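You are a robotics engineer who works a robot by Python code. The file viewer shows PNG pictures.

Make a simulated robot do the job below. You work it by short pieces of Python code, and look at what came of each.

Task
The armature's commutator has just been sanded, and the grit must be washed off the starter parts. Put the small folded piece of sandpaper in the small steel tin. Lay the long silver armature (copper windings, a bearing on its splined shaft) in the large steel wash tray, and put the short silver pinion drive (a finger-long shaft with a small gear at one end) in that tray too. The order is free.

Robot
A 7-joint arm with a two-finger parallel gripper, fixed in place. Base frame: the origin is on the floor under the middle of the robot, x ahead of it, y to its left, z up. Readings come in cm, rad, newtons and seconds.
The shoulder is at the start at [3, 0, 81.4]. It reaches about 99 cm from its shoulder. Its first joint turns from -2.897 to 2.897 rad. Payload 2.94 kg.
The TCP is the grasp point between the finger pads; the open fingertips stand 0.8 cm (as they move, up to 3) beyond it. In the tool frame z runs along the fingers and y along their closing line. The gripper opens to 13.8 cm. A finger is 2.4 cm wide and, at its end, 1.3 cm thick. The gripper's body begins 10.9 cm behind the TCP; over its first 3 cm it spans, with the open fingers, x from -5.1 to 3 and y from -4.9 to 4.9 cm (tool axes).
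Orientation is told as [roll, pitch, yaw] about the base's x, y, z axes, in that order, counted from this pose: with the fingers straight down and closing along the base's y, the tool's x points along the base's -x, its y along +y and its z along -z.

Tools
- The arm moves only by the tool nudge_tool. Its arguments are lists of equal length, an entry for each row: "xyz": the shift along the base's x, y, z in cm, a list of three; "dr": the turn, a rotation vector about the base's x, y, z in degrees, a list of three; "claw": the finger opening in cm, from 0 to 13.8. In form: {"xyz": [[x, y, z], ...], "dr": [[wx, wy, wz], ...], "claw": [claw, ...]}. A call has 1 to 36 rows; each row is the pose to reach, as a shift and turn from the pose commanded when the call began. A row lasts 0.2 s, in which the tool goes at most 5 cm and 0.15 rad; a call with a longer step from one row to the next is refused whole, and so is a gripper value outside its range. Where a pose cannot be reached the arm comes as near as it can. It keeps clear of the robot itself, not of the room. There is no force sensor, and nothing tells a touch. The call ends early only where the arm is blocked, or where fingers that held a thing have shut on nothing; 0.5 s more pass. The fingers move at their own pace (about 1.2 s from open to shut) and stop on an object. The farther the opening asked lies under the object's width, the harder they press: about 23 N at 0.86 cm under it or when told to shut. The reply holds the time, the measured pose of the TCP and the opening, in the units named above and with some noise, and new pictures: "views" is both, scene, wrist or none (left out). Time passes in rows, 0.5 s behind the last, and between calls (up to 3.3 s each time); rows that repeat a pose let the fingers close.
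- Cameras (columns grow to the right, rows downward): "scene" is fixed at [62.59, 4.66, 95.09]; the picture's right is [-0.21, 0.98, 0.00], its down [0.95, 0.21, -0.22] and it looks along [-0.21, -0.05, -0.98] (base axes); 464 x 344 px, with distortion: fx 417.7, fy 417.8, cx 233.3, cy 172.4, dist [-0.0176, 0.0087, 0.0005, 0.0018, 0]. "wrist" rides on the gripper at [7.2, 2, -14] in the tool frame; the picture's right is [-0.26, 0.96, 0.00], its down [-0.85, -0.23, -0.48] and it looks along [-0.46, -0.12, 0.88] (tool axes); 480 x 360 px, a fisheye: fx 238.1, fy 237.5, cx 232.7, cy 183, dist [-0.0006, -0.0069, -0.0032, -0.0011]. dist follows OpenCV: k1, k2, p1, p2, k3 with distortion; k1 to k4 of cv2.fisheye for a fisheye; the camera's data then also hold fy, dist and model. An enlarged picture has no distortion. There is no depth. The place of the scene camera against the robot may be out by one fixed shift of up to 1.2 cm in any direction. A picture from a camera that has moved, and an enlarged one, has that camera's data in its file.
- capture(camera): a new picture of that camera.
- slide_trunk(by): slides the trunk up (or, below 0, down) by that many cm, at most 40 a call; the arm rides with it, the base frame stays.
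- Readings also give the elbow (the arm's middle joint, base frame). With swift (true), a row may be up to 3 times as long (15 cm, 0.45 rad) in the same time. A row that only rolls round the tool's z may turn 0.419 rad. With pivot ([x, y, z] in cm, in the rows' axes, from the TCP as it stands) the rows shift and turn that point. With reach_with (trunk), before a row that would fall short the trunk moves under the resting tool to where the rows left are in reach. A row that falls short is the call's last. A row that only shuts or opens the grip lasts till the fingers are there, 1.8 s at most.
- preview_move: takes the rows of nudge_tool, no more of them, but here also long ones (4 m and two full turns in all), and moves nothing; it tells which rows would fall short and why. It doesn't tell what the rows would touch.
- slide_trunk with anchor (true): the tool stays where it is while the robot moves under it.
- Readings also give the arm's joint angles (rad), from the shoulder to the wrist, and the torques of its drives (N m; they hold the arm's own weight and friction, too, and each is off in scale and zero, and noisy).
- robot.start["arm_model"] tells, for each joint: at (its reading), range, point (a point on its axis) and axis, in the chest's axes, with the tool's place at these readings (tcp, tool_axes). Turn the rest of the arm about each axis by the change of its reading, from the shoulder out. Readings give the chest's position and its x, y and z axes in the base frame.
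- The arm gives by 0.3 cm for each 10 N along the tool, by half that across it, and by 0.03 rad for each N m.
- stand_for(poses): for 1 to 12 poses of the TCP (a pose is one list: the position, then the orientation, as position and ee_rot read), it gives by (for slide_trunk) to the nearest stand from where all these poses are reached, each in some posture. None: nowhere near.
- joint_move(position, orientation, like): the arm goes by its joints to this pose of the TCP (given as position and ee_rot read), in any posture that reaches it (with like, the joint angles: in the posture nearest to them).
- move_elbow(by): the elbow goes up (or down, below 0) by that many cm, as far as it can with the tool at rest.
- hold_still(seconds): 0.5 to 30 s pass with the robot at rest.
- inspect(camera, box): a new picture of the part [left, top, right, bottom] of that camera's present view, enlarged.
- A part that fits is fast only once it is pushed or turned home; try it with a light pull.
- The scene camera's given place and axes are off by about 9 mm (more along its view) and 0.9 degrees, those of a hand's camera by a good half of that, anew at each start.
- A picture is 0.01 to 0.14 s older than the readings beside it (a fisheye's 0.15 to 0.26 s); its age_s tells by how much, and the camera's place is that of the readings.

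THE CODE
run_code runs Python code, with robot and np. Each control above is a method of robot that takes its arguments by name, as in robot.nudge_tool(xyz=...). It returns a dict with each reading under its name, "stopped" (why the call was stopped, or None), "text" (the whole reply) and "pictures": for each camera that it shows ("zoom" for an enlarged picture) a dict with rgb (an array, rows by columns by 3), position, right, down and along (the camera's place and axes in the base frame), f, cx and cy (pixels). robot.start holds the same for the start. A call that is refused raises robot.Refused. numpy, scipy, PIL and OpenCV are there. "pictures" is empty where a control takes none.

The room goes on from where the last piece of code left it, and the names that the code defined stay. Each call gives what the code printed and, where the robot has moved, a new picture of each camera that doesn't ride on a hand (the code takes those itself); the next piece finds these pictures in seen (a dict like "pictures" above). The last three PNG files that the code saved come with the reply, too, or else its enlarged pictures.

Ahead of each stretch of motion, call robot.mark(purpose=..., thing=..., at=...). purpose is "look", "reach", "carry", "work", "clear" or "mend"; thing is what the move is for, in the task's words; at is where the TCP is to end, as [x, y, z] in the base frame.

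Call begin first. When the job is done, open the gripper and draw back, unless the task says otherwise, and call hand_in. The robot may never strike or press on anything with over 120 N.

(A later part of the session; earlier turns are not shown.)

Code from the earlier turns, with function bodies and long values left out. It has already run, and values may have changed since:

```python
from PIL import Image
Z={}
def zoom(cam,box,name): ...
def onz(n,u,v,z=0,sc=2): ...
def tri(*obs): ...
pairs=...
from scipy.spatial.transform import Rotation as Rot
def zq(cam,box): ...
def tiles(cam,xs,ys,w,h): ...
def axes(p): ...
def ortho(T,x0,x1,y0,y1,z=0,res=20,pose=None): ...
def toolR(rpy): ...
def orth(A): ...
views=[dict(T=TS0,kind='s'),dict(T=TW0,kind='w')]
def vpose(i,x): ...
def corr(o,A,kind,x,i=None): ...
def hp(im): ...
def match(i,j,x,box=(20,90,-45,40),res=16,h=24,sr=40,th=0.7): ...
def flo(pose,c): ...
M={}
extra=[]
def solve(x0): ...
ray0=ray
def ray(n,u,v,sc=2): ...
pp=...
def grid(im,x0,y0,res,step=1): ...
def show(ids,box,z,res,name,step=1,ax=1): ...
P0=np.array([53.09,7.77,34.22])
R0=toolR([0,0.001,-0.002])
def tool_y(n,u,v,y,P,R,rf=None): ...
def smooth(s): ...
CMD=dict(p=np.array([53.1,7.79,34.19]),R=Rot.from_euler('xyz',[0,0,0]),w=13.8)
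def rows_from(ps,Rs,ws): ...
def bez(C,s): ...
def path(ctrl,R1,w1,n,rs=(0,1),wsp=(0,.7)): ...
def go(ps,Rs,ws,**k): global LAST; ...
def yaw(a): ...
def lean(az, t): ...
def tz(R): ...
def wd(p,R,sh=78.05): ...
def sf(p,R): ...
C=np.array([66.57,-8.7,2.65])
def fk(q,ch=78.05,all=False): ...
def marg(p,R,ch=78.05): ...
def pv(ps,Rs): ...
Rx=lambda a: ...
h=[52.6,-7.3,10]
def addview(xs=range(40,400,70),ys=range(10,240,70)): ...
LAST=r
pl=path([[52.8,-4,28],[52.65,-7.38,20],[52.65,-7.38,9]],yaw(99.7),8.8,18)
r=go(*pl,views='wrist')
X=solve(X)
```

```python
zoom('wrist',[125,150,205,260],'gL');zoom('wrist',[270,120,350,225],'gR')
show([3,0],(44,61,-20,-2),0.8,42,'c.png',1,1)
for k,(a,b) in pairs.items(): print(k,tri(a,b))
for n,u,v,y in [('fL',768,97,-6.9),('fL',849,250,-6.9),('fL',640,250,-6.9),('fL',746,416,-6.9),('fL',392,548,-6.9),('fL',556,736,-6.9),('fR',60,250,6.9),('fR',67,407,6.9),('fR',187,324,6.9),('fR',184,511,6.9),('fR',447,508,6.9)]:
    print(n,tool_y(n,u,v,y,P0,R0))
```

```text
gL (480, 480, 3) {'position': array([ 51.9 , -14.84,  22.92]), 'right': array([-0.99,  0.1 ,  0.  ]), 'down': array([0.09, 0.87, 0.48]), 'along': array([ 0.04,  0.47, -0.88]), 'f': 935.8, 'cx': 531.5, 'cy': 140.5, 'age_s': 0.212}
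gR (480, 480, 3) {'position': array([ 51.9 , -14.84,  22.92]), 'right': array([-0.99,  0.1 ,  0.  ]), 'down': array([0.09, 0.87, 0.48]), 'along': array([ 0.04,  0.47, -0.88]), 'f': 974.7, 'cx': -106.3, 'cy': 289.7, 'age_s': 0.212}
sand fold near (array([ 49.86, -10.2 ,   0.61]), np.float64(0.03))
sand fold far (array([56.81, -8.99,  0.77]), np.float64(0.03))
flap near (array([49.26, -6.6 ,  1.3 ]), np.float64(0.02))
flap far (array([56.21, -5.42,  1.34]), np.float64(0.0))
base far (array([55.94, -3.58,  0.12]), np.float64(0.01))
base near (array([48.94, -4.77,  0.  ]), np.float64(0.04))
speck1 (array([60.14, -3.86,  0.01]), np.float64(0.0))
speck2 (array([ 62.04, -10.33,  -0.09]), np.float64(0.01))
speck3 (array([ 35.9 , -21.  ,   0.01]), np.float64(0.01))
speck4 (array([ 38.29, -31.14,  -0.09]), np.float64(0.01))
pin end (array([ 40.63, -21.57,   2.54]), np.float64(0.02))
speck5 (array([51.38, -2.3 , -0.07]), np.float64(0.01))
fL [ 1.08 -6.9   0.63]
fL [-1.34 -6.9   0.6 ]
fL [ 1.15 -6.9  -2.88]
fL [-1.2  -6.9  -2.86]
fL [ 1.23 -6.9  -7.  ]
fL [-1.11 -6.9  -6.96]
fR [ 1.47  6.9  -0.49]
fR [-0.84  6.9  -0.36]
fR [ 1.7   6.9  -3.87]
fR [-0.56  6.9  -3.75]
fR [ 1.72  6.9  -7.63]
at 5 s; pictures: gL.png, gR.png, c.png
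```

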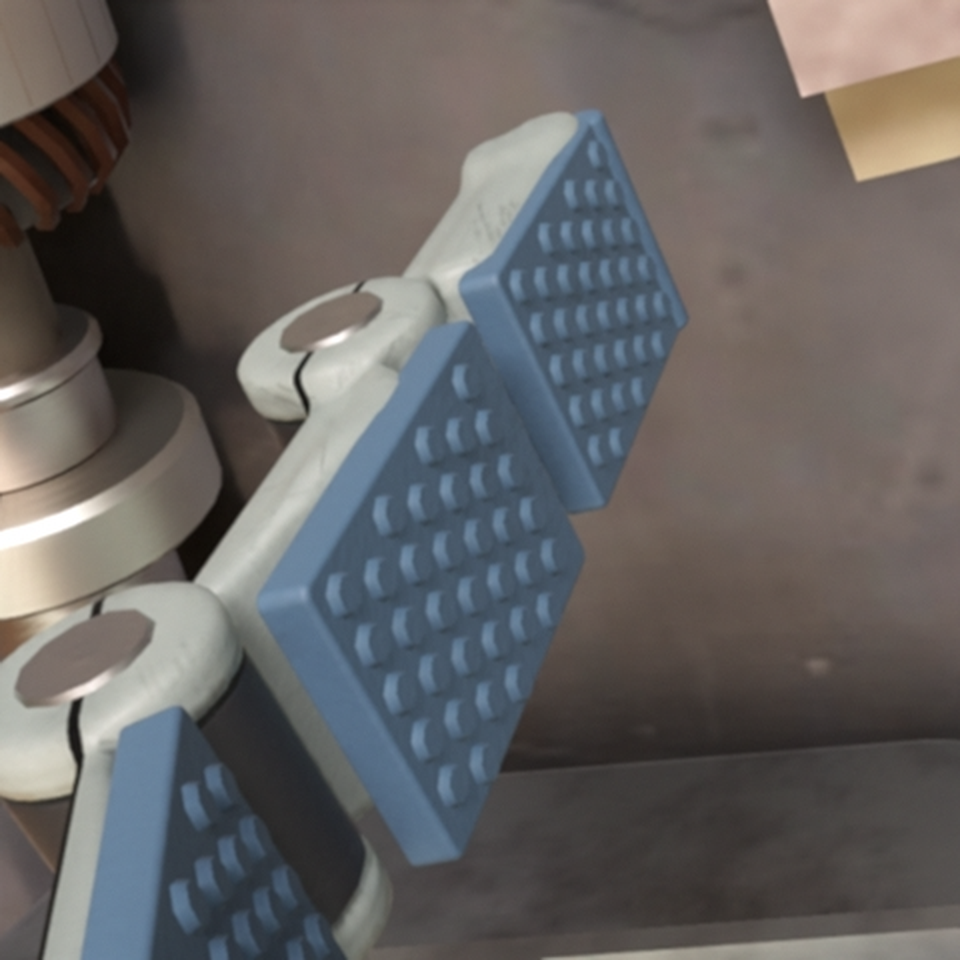

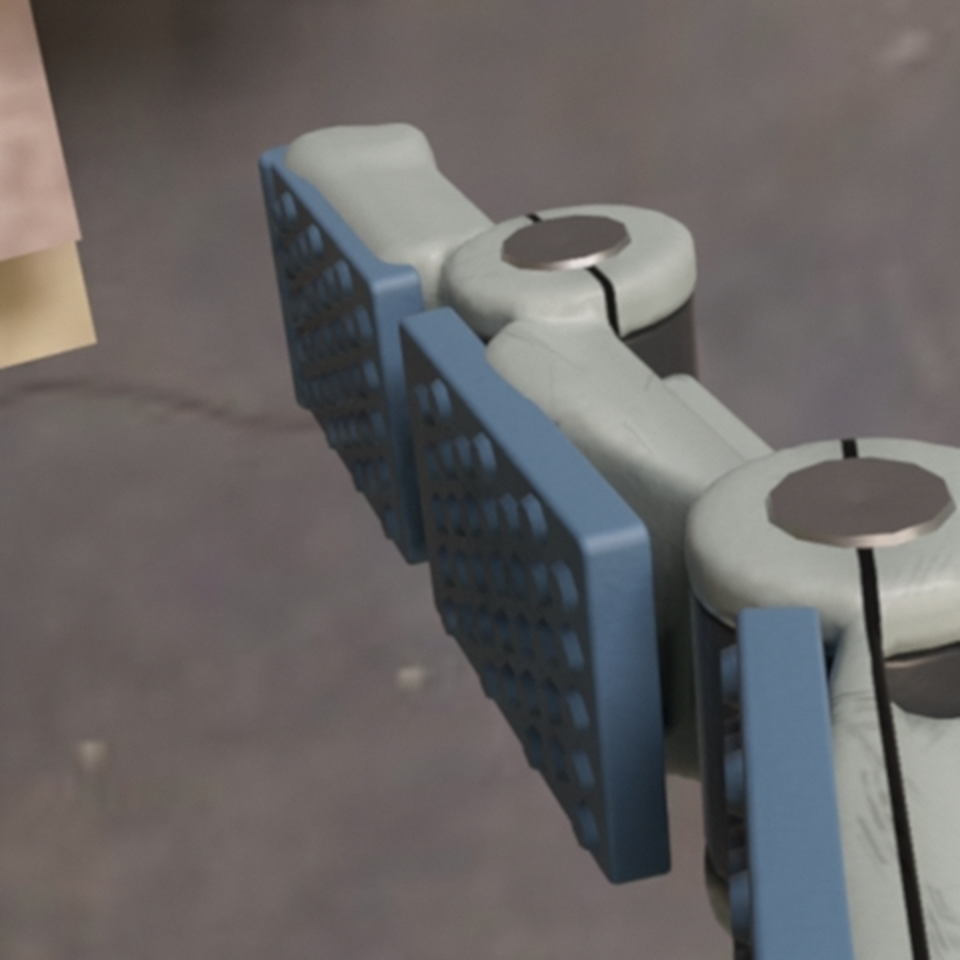

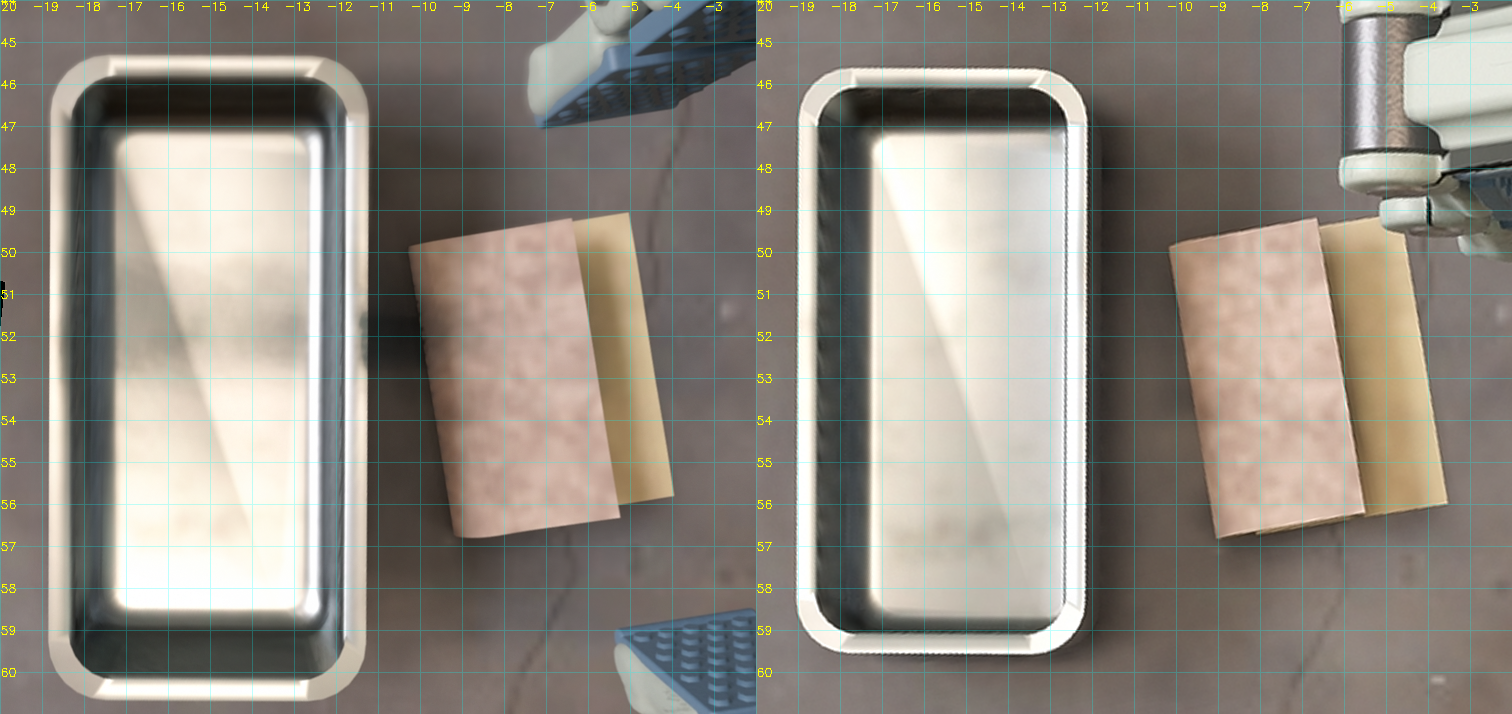

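```python
views[1].update(P=P0,R=R0)
# nominal camera in tool frame
Ot=np.mean([v['R'].T@(vpose(i,X*0)[0]-v['P']) for i,v in enumerate(views) if i],0); At=orth(np.mean([vpose(i,X*0)[1]@v['R'] for i,v in enumerate(views) if i],0))
print([v['R'].T@(vpose(i,X*0)[0]-v['P']) for i,v in enumerate(views) if i],At)
Ot=np.mean([v['R'].T@(vpose(i,X*0)[0]-v['P']) for i,v in enumerate(views) if i>1],0)
def tray_(n,u,v,x=None,sc=2):
    x=X if x is None else x
    p=dict(Z[n]); o,A=corr(Ot,At,'w',x); p.update(position=o,right=A[0],down=A[1],along=A[2]); return ray0(p,u,v,sc)
def symtri(obs,x=None):
    R=[]
    for n,u,v,sx,sy in obs:
        o,d=tray_(n,u,v,x); m=np.array([sx,sy,1]); R.append((o*m,d*m))
    A=sum(np.eye(3)-np.outer(d,d) for o,d in R); b=sum((np.eye(3)-np.outer(d,d))@o for o,d in R); P=np.linalg.solve(A,b)
    return P,np.concatenate([np.cross(P-o,d) for o,d in R])
FS=[[('fL',768,97,1,-1),('fL',849,250,-1,-1),('fR',60,250,1,1),('fR',67,407,-1,1)],
[('fL',640,250,1,-1),('fL',746,416,-1,-1),('fR',187,324,1,1),('fR',184,511,-1,1)],
[('fL',392,548,1,-1),('fL',556,736,-1,-1),('fR',447,508,1,1)],
[('gL',598,111,1,-1),('gL',688,320,-1,-1),('gR',260,156,1,1),('gR',297,404,-1,1)],
[('gL',497,280,1,-1),('gL',606,508,-1,-1),('gR',376,284,1,1),('gR',409,563,-1,1)],
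[('gL',306,595,1,-1),('gL',460,859,-1,-1),('gR',587,542,1,1),('gR',614,883,-1,1)],
[('gL',331,321,1,-1),('gR',566,240,1,1)],[('gL',85,655,1,-1),('gR',860,498,1,1)],[('fL',507,285,1,-1),('fR',326,301,1,1)],[('fL',208,600,1,-1),('fR',672,480,1,1)]]
for f in FS: P,e=symtri(f); print(P,np.abs(e).max().round(3))
extra[:]=[lambda x:np.concatenate([symtri(f,x)[1] for f in FS])/.04]
X=solve(X)
for f in FS: P,e=symtri(f); print(P,np.abs(e).max().round(3))
print(X[12:].reshape(-1,6)*[1,1,1,57,57,57])
for k,(a,b) in {**pairs,**pp}.items(): print(k,tri(a,b))
```

```text
[array([  7.25,   2.1 , -13.96]), array([  7.27,   2.09, -13.97]), array([  7.06,   2.07, -13.95])] [[-0.26  0.97  0.  ]
 [-0.85 -0.23 -0.48]
 [-0.46 -0.13  0.88]]
[1.18 6.89 0.18] 0.192
[ 1.17  7.07 -2.98] 0.178
[ 1.18  7.08 -7.01] 0.173
[1.18 4.37 1.9 ] 0.189
[ 1.15  4.51 -1.29] 0.202
[ 1.15  4.61 -5.27] 0.17
[ 0.66  6.35 -0.29] 0.021
[ 0.66  6.45 -4.71] 0.021
[ 0.7   9.1  -2.29] 0.025
[ 0.75  9.16 -6.72] 0.031
(0, 1) 285 median 0.01
(0, 2) 298 median 0.012
(0, 3) 165 median 0.013
(1, 3) 219 median 0.017
scene [ 0.35 -0.23  1.94] [0.42 0.76 1.46] wrist [-0.1   0.46 -0.13] [0.36 0.42 0.04] sd [0.02 0.03 0.08] [0.05 0.07 0.06]
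[1.18 6.88 0.26] 0.023
[ 1.18  7.05 -2.88] 0.038
[ 1.17  7.13 -6.9 ] 0.014
[1.18 4.35 1.97] 0.013
[ 1.15  4.49 -1.21] 0.031
[ 1.15  4.6  -5.18] 0.02
[ 1.27  5.75 -1.51] 0.002
[ 1.26  5.86 -5.49] 0.001
[ 1.3   8.27 -3.29] 0.004
[ 1.31  8.37 -7.28] 0.006
[[ 0.04  0.03 -0.05 -0.11 -0.03  0.13]
 [ 0.06  0.03  0.01  0.07 -0.15  0.18]
 [-0.1  -0.06  0.05  0.07 -0.01 -0.2 ]]
sand fold near (array([ 49.97, -10.3 ,   0.6 ]), np.float64(0.03))
sand fold far (array([56.89, -9.06,  0.77]), np.float64(0.03))
flap near (array([49.35, -6.71,  1.29]), np.float64(0.02))
flap far (array([56.27, -5.5 ,  1.34]), np.float64(0.0))
base far (array([55.99, -3.66,  0.12]), np.float64(0.01))
base near (array([49.03, -4.88,  0.  ]), np.float64(0.04))
speck1 (array([60.19, -3.92,  0.01]), np.float64(0.0))
speck2 (array([ 62.12, -10.36,  -0.09]), np.float64(0.01))
speck3 (array([ 36.1 , -21.13,   0.01]), np.float64(0.01))
speck4 (array([ 38.54, -31.23,  -0.09]), np.float64(0.01))
pin end (array([ 40.82, -21.68,   2.53]), np.float64(0.02))
speck5 (array([51.44, -2.4 , -0.07]), np.float64(0.0))
tin c1 (array([ 47.27, -18.28,   3.59]), np.float64(0.03))
tin c2 (array([ 47.49, -11.66,   3.61]), np.float64(0.04))
tin c3 (array([ 58.51, -18.32,   3.4 ]), np.float64(0.0))
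tray c1 (array([55.38, 31.78,  5.94]), np.float64(0.01))
tray c2 (array([72.02,  7.04,  5.44]), np.float64(0.16))
tray c3 (array([69.56,  4.96,  6.06]), np.float64(0.02))
at 5 s; pictures: none, as the robot has not moved
```

```python
robot.mark(purpose='reach',thing='small folded piece of sandpaper',at=[53.03,-7.41,2.55])
pl=path([[53.03,-7.41,7],[53.03,-7.41,2.55]],yaw(100),8.8,7,wsp=None)
print(robot.preview_move(**rows_from(*pl))['text'])
r=go(*pl)
r=go([CMD['p']],[CMD['R']],[6.4],views='wrist')
def savew(r): Image.fromarray(r['pictures']['wrist']['rgb']).resize((1200,900),Image.LANCZOS).save('w.png')
savew(r)
zoom('wrist',[160,100,310,230],'h1')
```

```text
every row is in reach
None t: 6.8
position: [52.96, -7.4, 2.65]
ee_rot: [0.0, 0.002, 1.747]
gripper_width: 8.7
joint angles: [0.286, 2.061, 0.36, 0.592, -0.635, 0.552, -1.648]
joint torques: [1.33, -17.35, 1.38, -1.57, 0.07, -0.2, 0.08]
elbow: [32.68, -7.3, 58.13]
joints allow a turn about the tool's z of: [5.061, -1.396]
trunk travel left (down, up): [0.0, 45.3]
chest position: [-0.01, 0.01, 78.01]
chest axes: [[1.0, 0.0, 0.0001], [0.0, 1.0, 0.0], [-0.0001, 0.0, 1.0]]
None t: 7.9
position: [53.22, -7.48, 2.9]
ee_rot: [0.0, 0.001, 1.747]
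gripper_width: 6.7
joint angles: [0.288, 2.054, 0.356, 0.604, -0.634, 0.55, -1.648]
joint torques: [1.5, -16.13, 0.85, -1.1, -0.31, -0.31, 0.19]
elbow: [32.68, -7.51, 58.45]
joints allow a turn about the tool's z of: [5.061, -1.396]
trunk travel left (down, up): [0.0, 45.3]
chest position: [-0.03, 0.01, 77.98]
chest axes: [[1.0, 0.0, 0.0005], [0.0, 1.0, 0.0], [-0.0005, 0.0, 1.0]]
h1 (480, 480, 3) {'position': array([ 52.36, -14.92,  16.74]), 'right': array([-1.  ,  0.09, -0.  ]), 'down': array([0.08, 0.88, 0.47]), 'along': array([ 0.04,  0.47, -0.88]), 'f': 704.4, 'cx': 231.8, 'cy': 299.9, 'age_s': 0.21}
at 8 s; pictures: scene, w.png, h1.png
```

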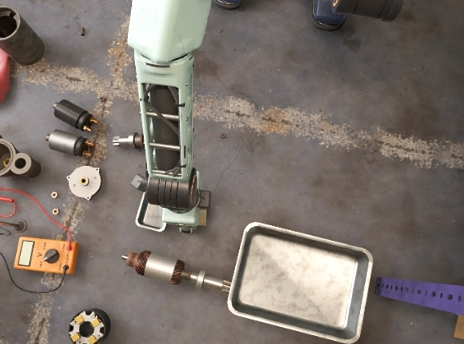

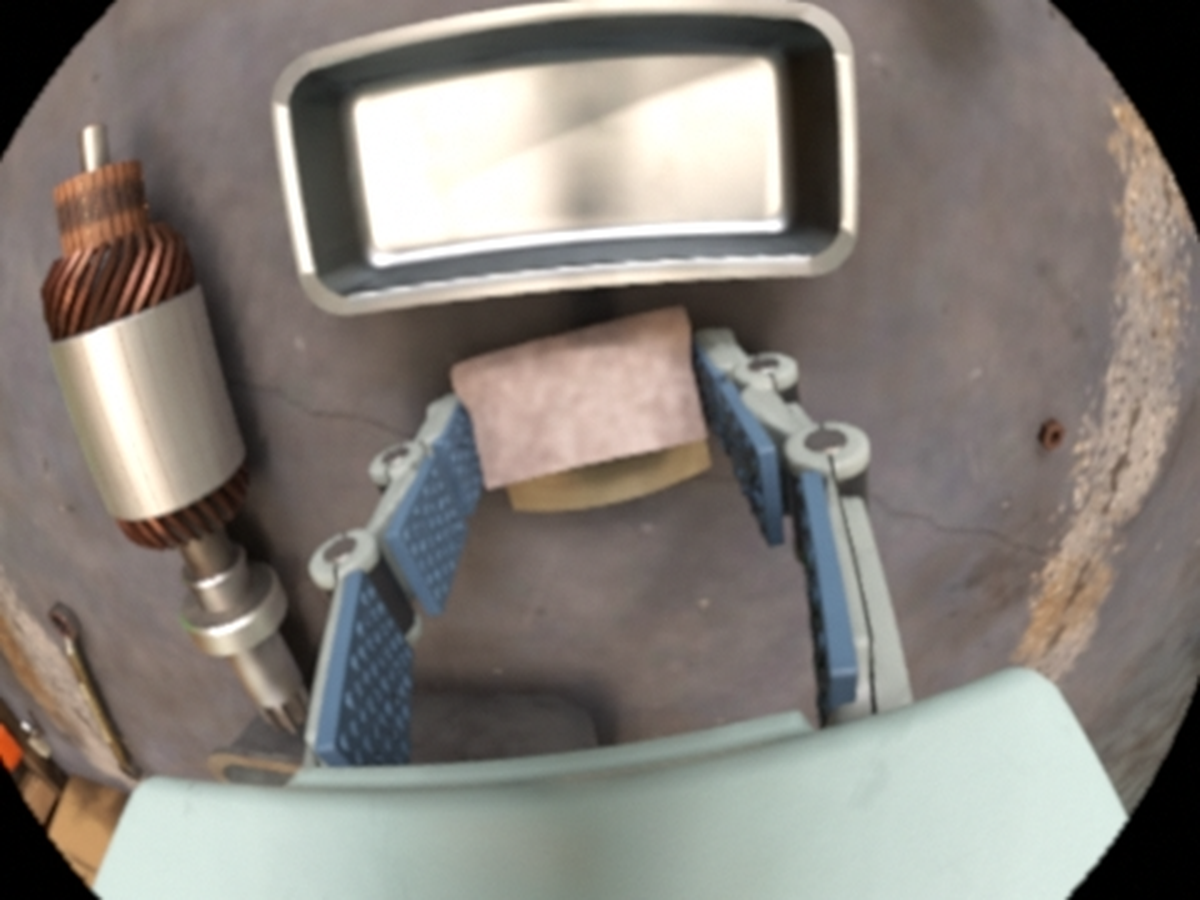

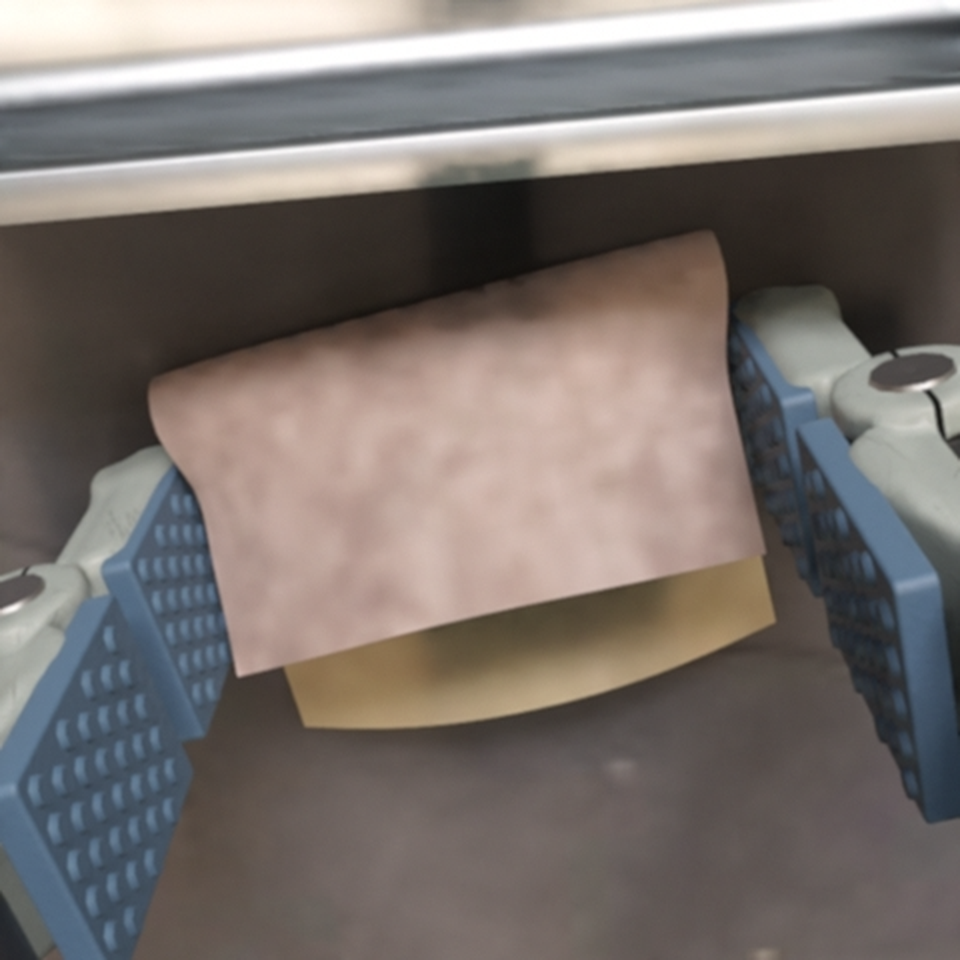

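```python
robot.mark(purpose='carry',thing='small folded piece of sandpaper',at=[52.95,-14.72,4.3])
pl=path([[53.03,-7.41,8.5],[53.0,-8.5,10.5],[52.95,-14.72,9.0]],Rx(-20)*yaw(90.3),6.4,13,rs=(.3,1),wsp=None)
print(np.array(pl[0]))
print(robot.preview_move(**rows_from(*pl))['text'])
r=go(*pl,views='wrist'); savew(r)
zoom('wrist',[140,90,330,240],'h2')
```

```text
[[ 53.03  -7.41   2.76]
 [ 53.03  -7.42   3.35]
 [ 53.03  -7.45   4.25]
 [ 53.03  -7.54   5.38]
 [ 53.02  -7.77   6.67]
 [ 53.01  -8.28   7.98]
 [ 53.    -9.29   9.  ]
 [ 52.99 -10.62   9.43]
 [ 52.97 -11.93   9.46]
 [ 52.96 -13.06   9.34]
 [ 52.96 -13.94   9.18]
 [ 52.95 -14.51   9.05]
 [ 52.95 -14.72   9.  ]]
every row is in reach
None t: 11.0
position: [53.09, -14.76, 9.03]
ee_rot: [0.0, 0.35, 1.577]
gripper_width: 6.5
joint angles: [0.049, 1.824, -0.099, 0.939, -0.623, 0.445, -1.025]
joint torques: [2.34, -19.02, -1.01, -1.8, -0.5, 0.39, 0.23]
elbow: [36.79, -1.84, 65.55]
joints allow a turn about the tool's z of: [4.887, -2.094]
trunk travel left (down, up): [0.0, 45.3]
chest position: [-0.01, 0.01, 77.98]
chest axes: [[1.0, 0.0, 0.0], [0.0, 1.0, -0.0001], [0.0, 0.0001, 1.0]]
h2 (480, 480, 3) {'position': array([ 50.97, -16.7 ,  24.75]), 'right': array([-0.97,  0.24, -0.09]), 'down': array([0.23, 0.96, 0.15]), 'along': array([ 0.12,  0.13, -0.98]), 'f': 536.7, 'cx': 233.3, 'cy': 288.2, 'age_s': 0.226}
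at 11 s; pictures: scene, w.png, h2.png
```

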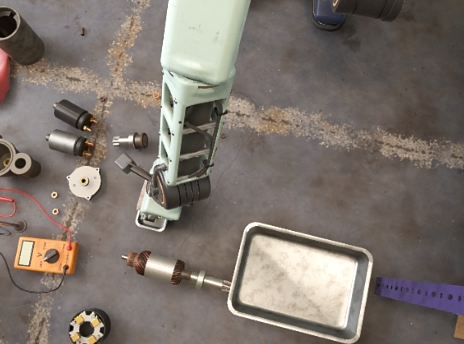

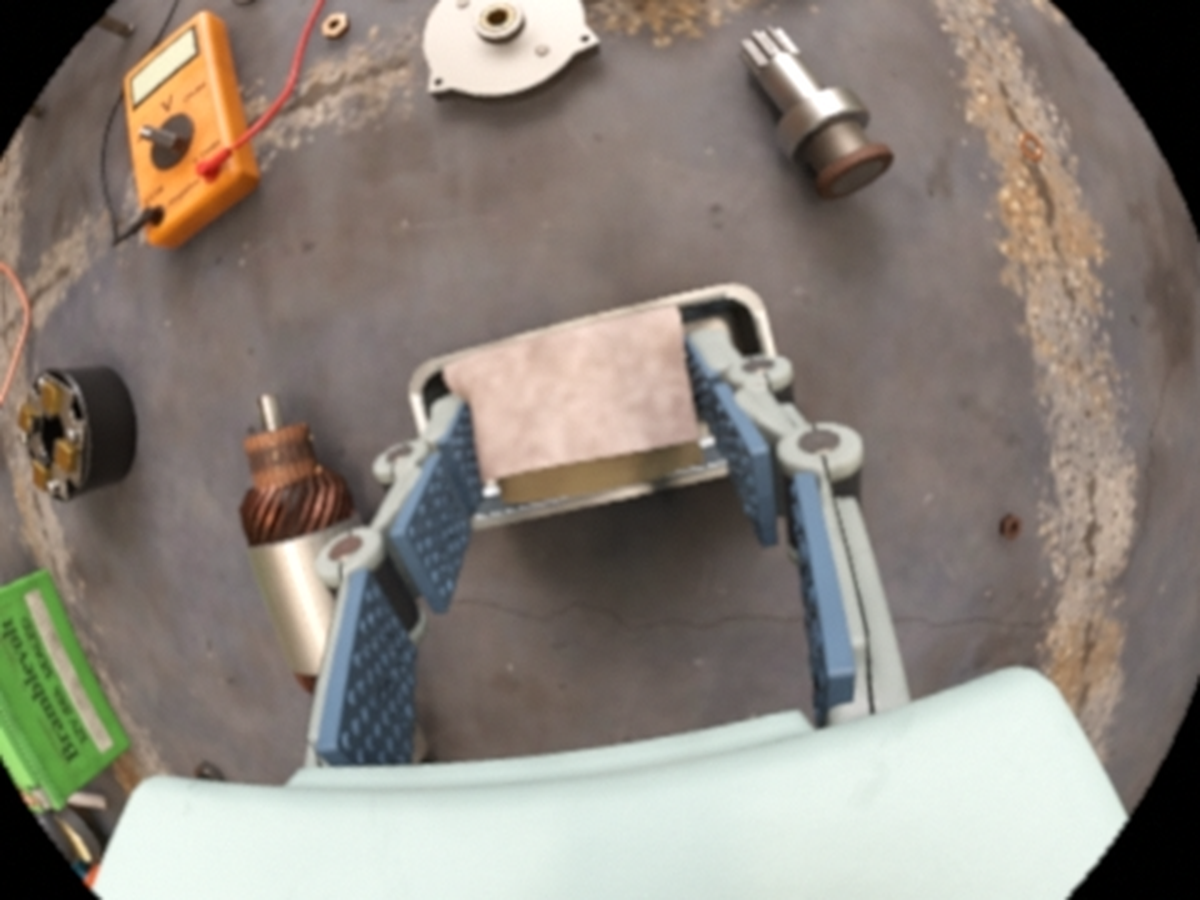

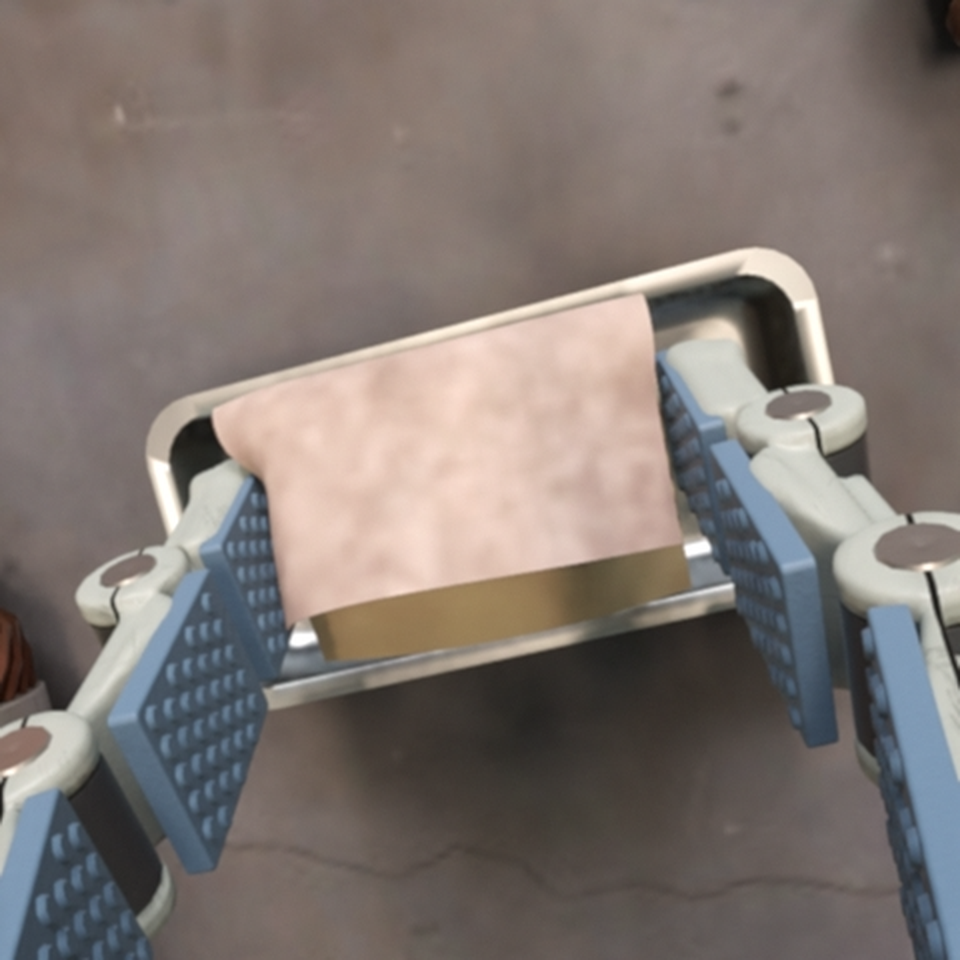

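```python
i=addview(); X=np.r_[X,np.zeros(6)]; M[0,i]=match(0,i,X,sr=16); M[3,i]=match(3,i,X,sr=16); X=solve(X)
print(X[12:].reshape(-1,6)*[1,1,1,57,57,57])
for u,v,z in [(213,410,7.5),(642,294,7.5),(328,660,4.9),(690,588,4.9),(520,633,5.0),(290,622,7),(680,545,7)]: print('paper',onz('h2',u,v,z))
for u,v in [(655,297),(745,276),(275,686),(730,588),(805,303),(171,462)]: print('tin',onz('h2',u,v,3.5))
for k,(a,b) in {**pp}.items(): print(k,tri(a,b))
show([4,3,0],(43,61,-20,-10),3.5,45,'c.png',1,1)
```

```text
(0, 1) 285 median 0.01
(0, 2) 298 median 0.012
(0, 3) 165 median 0.012
(1, 3) 219 median 0.017
(0, 4) 268 median 0.012
(3, 4) 193 median 0.012
scene [ 0.4  -0.11  2.63] [0.44 0.79 1.48] wrist [-0.12  0.39  0.22] [0.45 0.36 0.04] sd [0.02 0.03 0.06] [0.04 0.05 0.06]
[[ 0.03  0.04 -0.08 -0.19  0.02  0.16]
 [ 0.05  0.05  0.   -0.02 -0.1   0.2 ]
 [-0.06 -0.02  0.22 -0.05  0.06 -0.17]
 [-0.02 -0.07 -0.12  0.29 -0.18 -0.08]]
paper [ 56.76 -17.53   7.5 ]
paper [ 49.77 -17.58   7.5 ]
paper [ 56.76 -12.63   4.9 ]
paper [ 49.85 -12.46   4.9 ]
paper [ 53.06 -12.35   5.  ]
paper [ 56.63 -13.82   7.  ]
paper [ 50.   -13.61   7.  ]
tin [ 49.22 -17.75   3.5 ]
tin [ 47.54 -17.7    3.5 ]
tin [ 58.39 -12.08   3.5 ]
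tin [ 49.01 -12.     3.5 ]
tin [ 46.58 -16.95   3.5 ]
tin [ 59.21 -17.01   3.5 ]
tin c1 (array([ 47.37, -18.11,   3.57]), np.float64(0.03))
tin c2 (array([ 47.59, -11.54,   3.59]), np.float64(0.04))
tin c3 (array([ 58.53, -18.14,   3.37]), np.float64(0.0))
tray c1 (array([55.4 , 31.57,  5.9 ]), np.float64(0.01))
tray c2 (array([71.92,  7.03,  5.4 ]), np.float64(0.16))
tray c3 (array([69.48,  4.97,  6.02]), np.float64(0.02))
at 11 s; pictures: c.png
```

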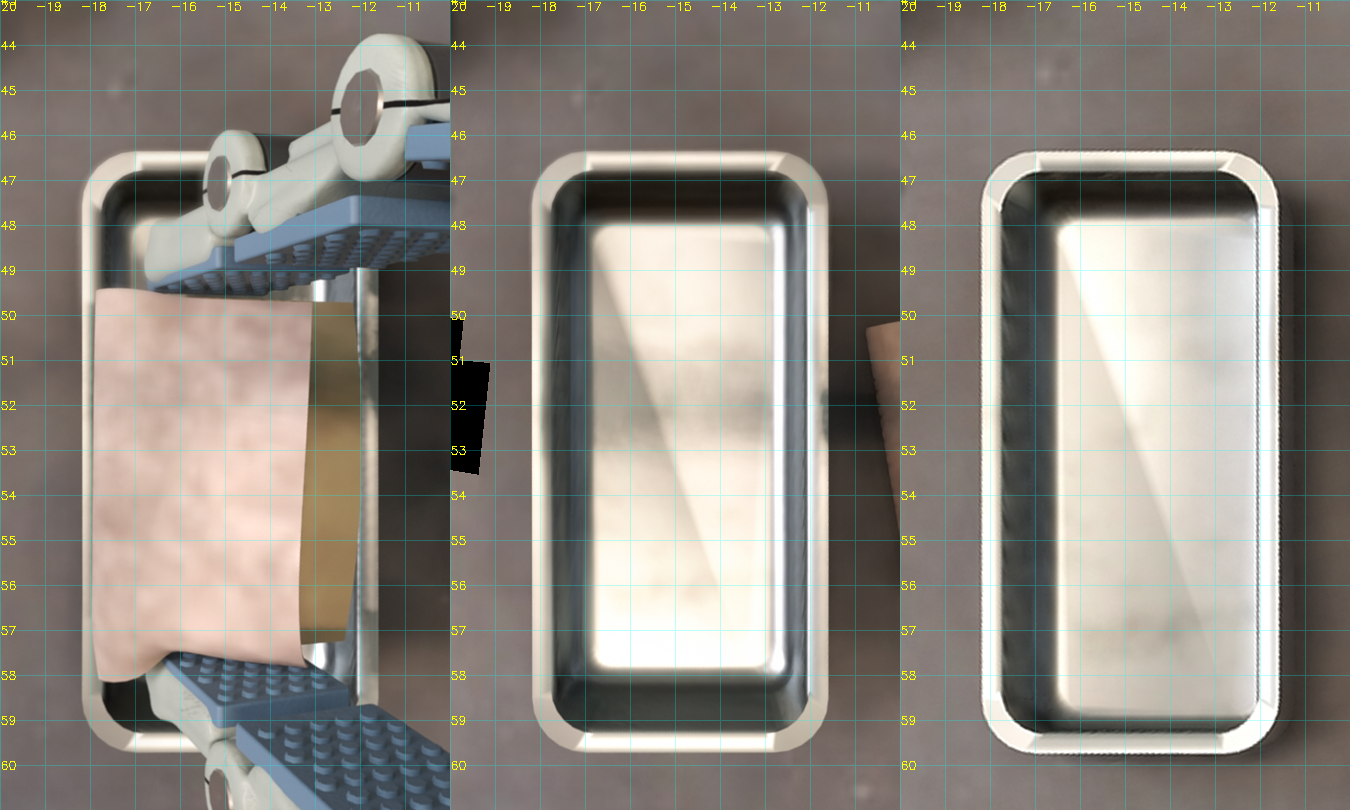

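```python
robot.mark(purpose='carry',thing='small folded piece of sandpaper',at=[52.95,-14.62,4.3])
pl=path([[52.92,-14.58,7],[52.95,-14.62,4.3]],Rx(-20)*yaw(90),6.4,8,wsp=None)
print(robot.preview_move(**rows_from(*pl))['text'])
r=go(*pl); zoom('wrist',[120,80,350,250],'h3')
robot.mark(purpose='clear',thing='small folded piece of sandpaper',at=[52.95,-14.0,10])
r=go([CMD['p']],[CMD['R']],[8.0]); zoom('wrist',[120,80,350,250],'h4')
```

```text
every row is in reach
None t: 13.0
position: [52.96, -14.7, 4.33]
ee_rot: [0.001, 0.351, 1.577]
gripper_width: 6.5
joint angles: [0.082, 2.018, -0.056, 0.644, -0.613, 0.543, -1.094]
joint torques: [1.62, -17.22, 0.11, -2.17, -0.38, 0.22, 0.16]
elbow: [33.89, -2.72, 59.5]
joints allow a turn about the tool's z of: [4.363, -2.094]
trunk travel left (down, up): [0.0, 45.3]
chest position: [-0.01, 0.01, 77.98]
chest axes: [[1.0, 0.0, 0.0], [0.0, 1.0, 0.0], [0.0, 0.0, 1.0]]
h3 (480, 480, 3) {'position': array([ 50.98, -16.61,  19.99]), 'right': array([-0.97,  0.24, -0.09]), 'down': array([0.23, 0.96, 0.15]), 'along': array([ 0.12,  0.13, -0.98]), 'f': 424.0, 'cx': 233.9, 'cy': 280.7, 'age_s': 0.225}
None t: 13.5
position: [52.96, -14.69, 4.33]
ee_rot: [0.001, 0.351, 1.577]
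gripper_width: 7.94
joint angles: [0.082, 2.018, -0.056, 0.644, -0.613, 0.543, -1.094]
joint torques: [2.16, -17.36, 0.49, -1.79, -0.48, 0.18, 0.04]
elbow: [33.89, -2.72, 59.5]
joints allow a turn about the tool's z of: [4.363, -2.094]
trunk travel left (down, up): [0.0, 45.3]
chest position: [-0.01, 0.01, 77.98]
chest axes: [[1.0, 0.0, 0.0], [0.0, 1.0, 0.0], [0.0, 0.0, 1.0]]
h4 (480, 480, 3) {'position': array([ 50.98, -16.61,  19.99]), 'right': array([-0.97,  0.24, -0.09]), 'down': array([0.23, 0.96, 0.15]), 'along': array([ 0.12,  0.13, -0.98]), 'f': 424.0, 'cx': 233.9, 'cy': 280.7, 'age_s': 0.208}
at 14 s; pictures: scene, h3.png, h4.png
```

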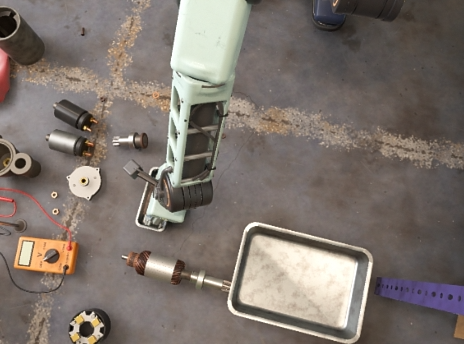

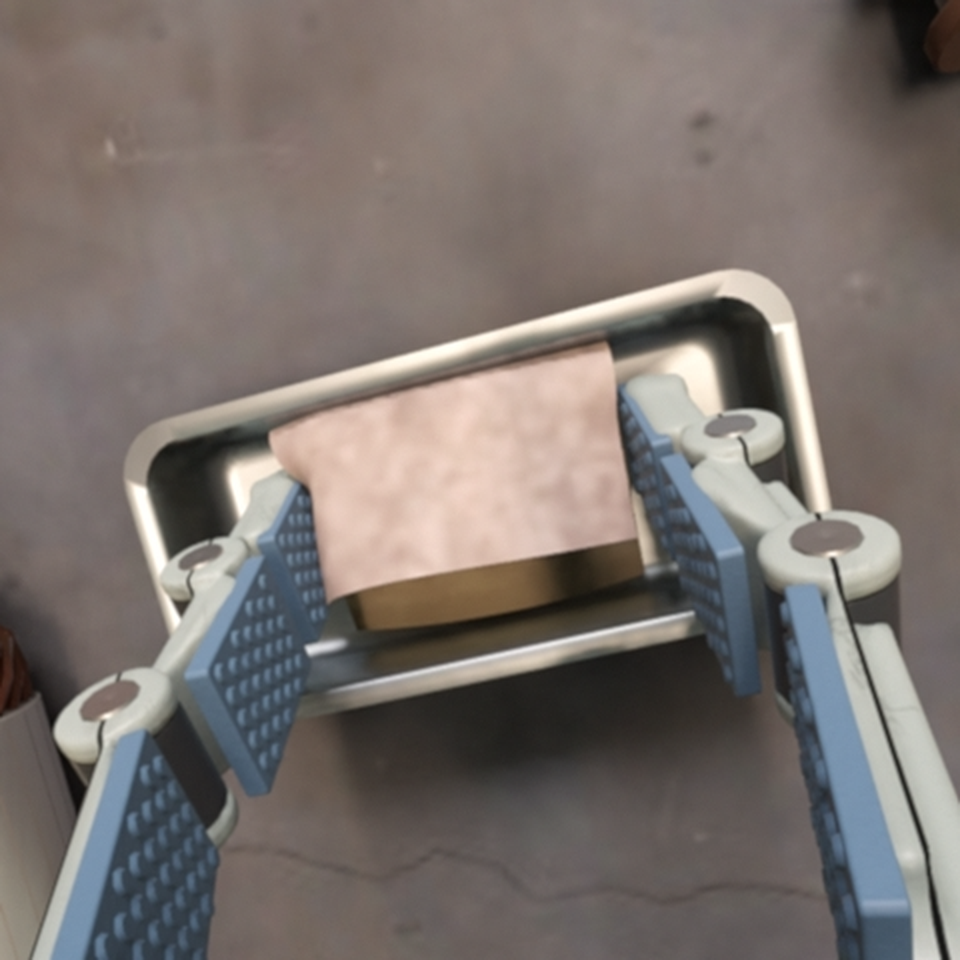

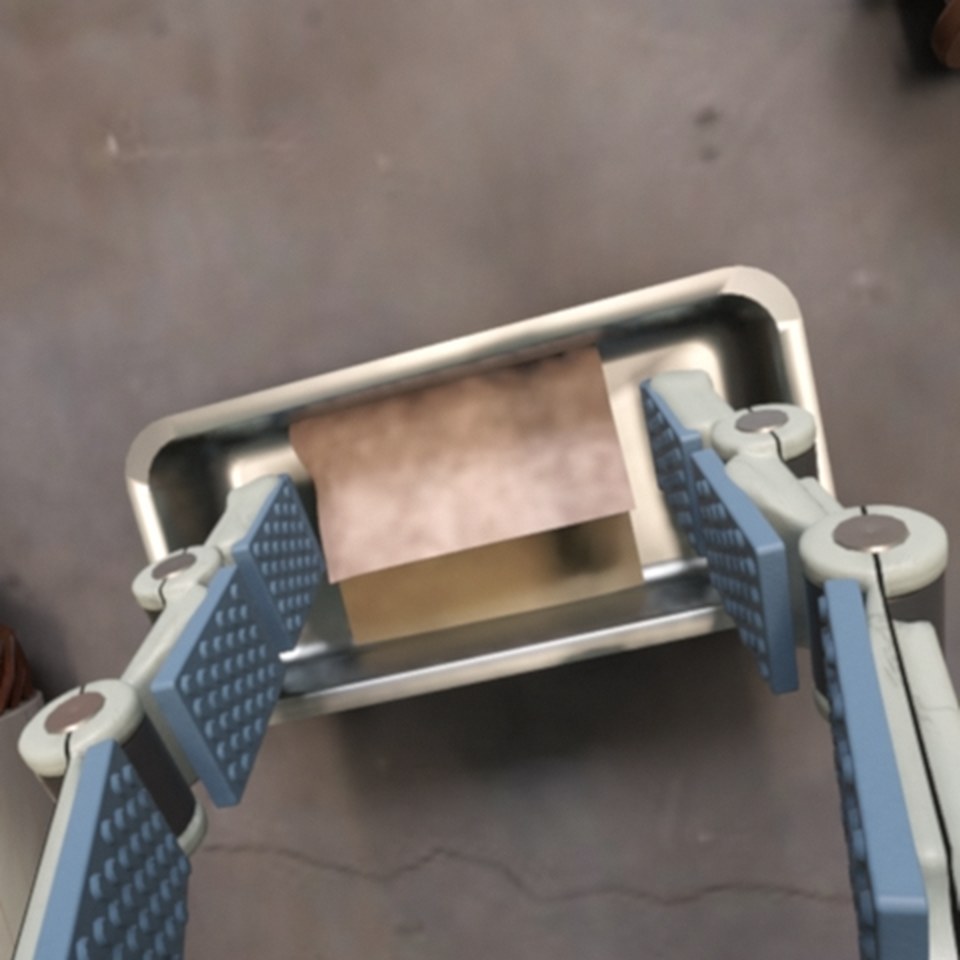

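```python
show([0,3],(60,73,-22,9),2.65,42,'c.png',1,0)
show([0,1],(51,74,3,35),0.3,24,'b.png',1)
zoom('wrist',[60,230,180,330],'e1')
```

```text
e1 (480, 480, 3) {'position': array([ 50.98, -16.61,  19.99]), 'right': array([-0.97,  0.24, -0.09]), 'down': array([0.23, 0.96, 0.15]), 'along': array([ 0.12,  0.13, -0.98]), 'f': 554.9, 'cx': 606.5, 'cy': -75.7, 'age_s': 0.208}
at 14 s; pictures: c.png, b.png, e1.png
```

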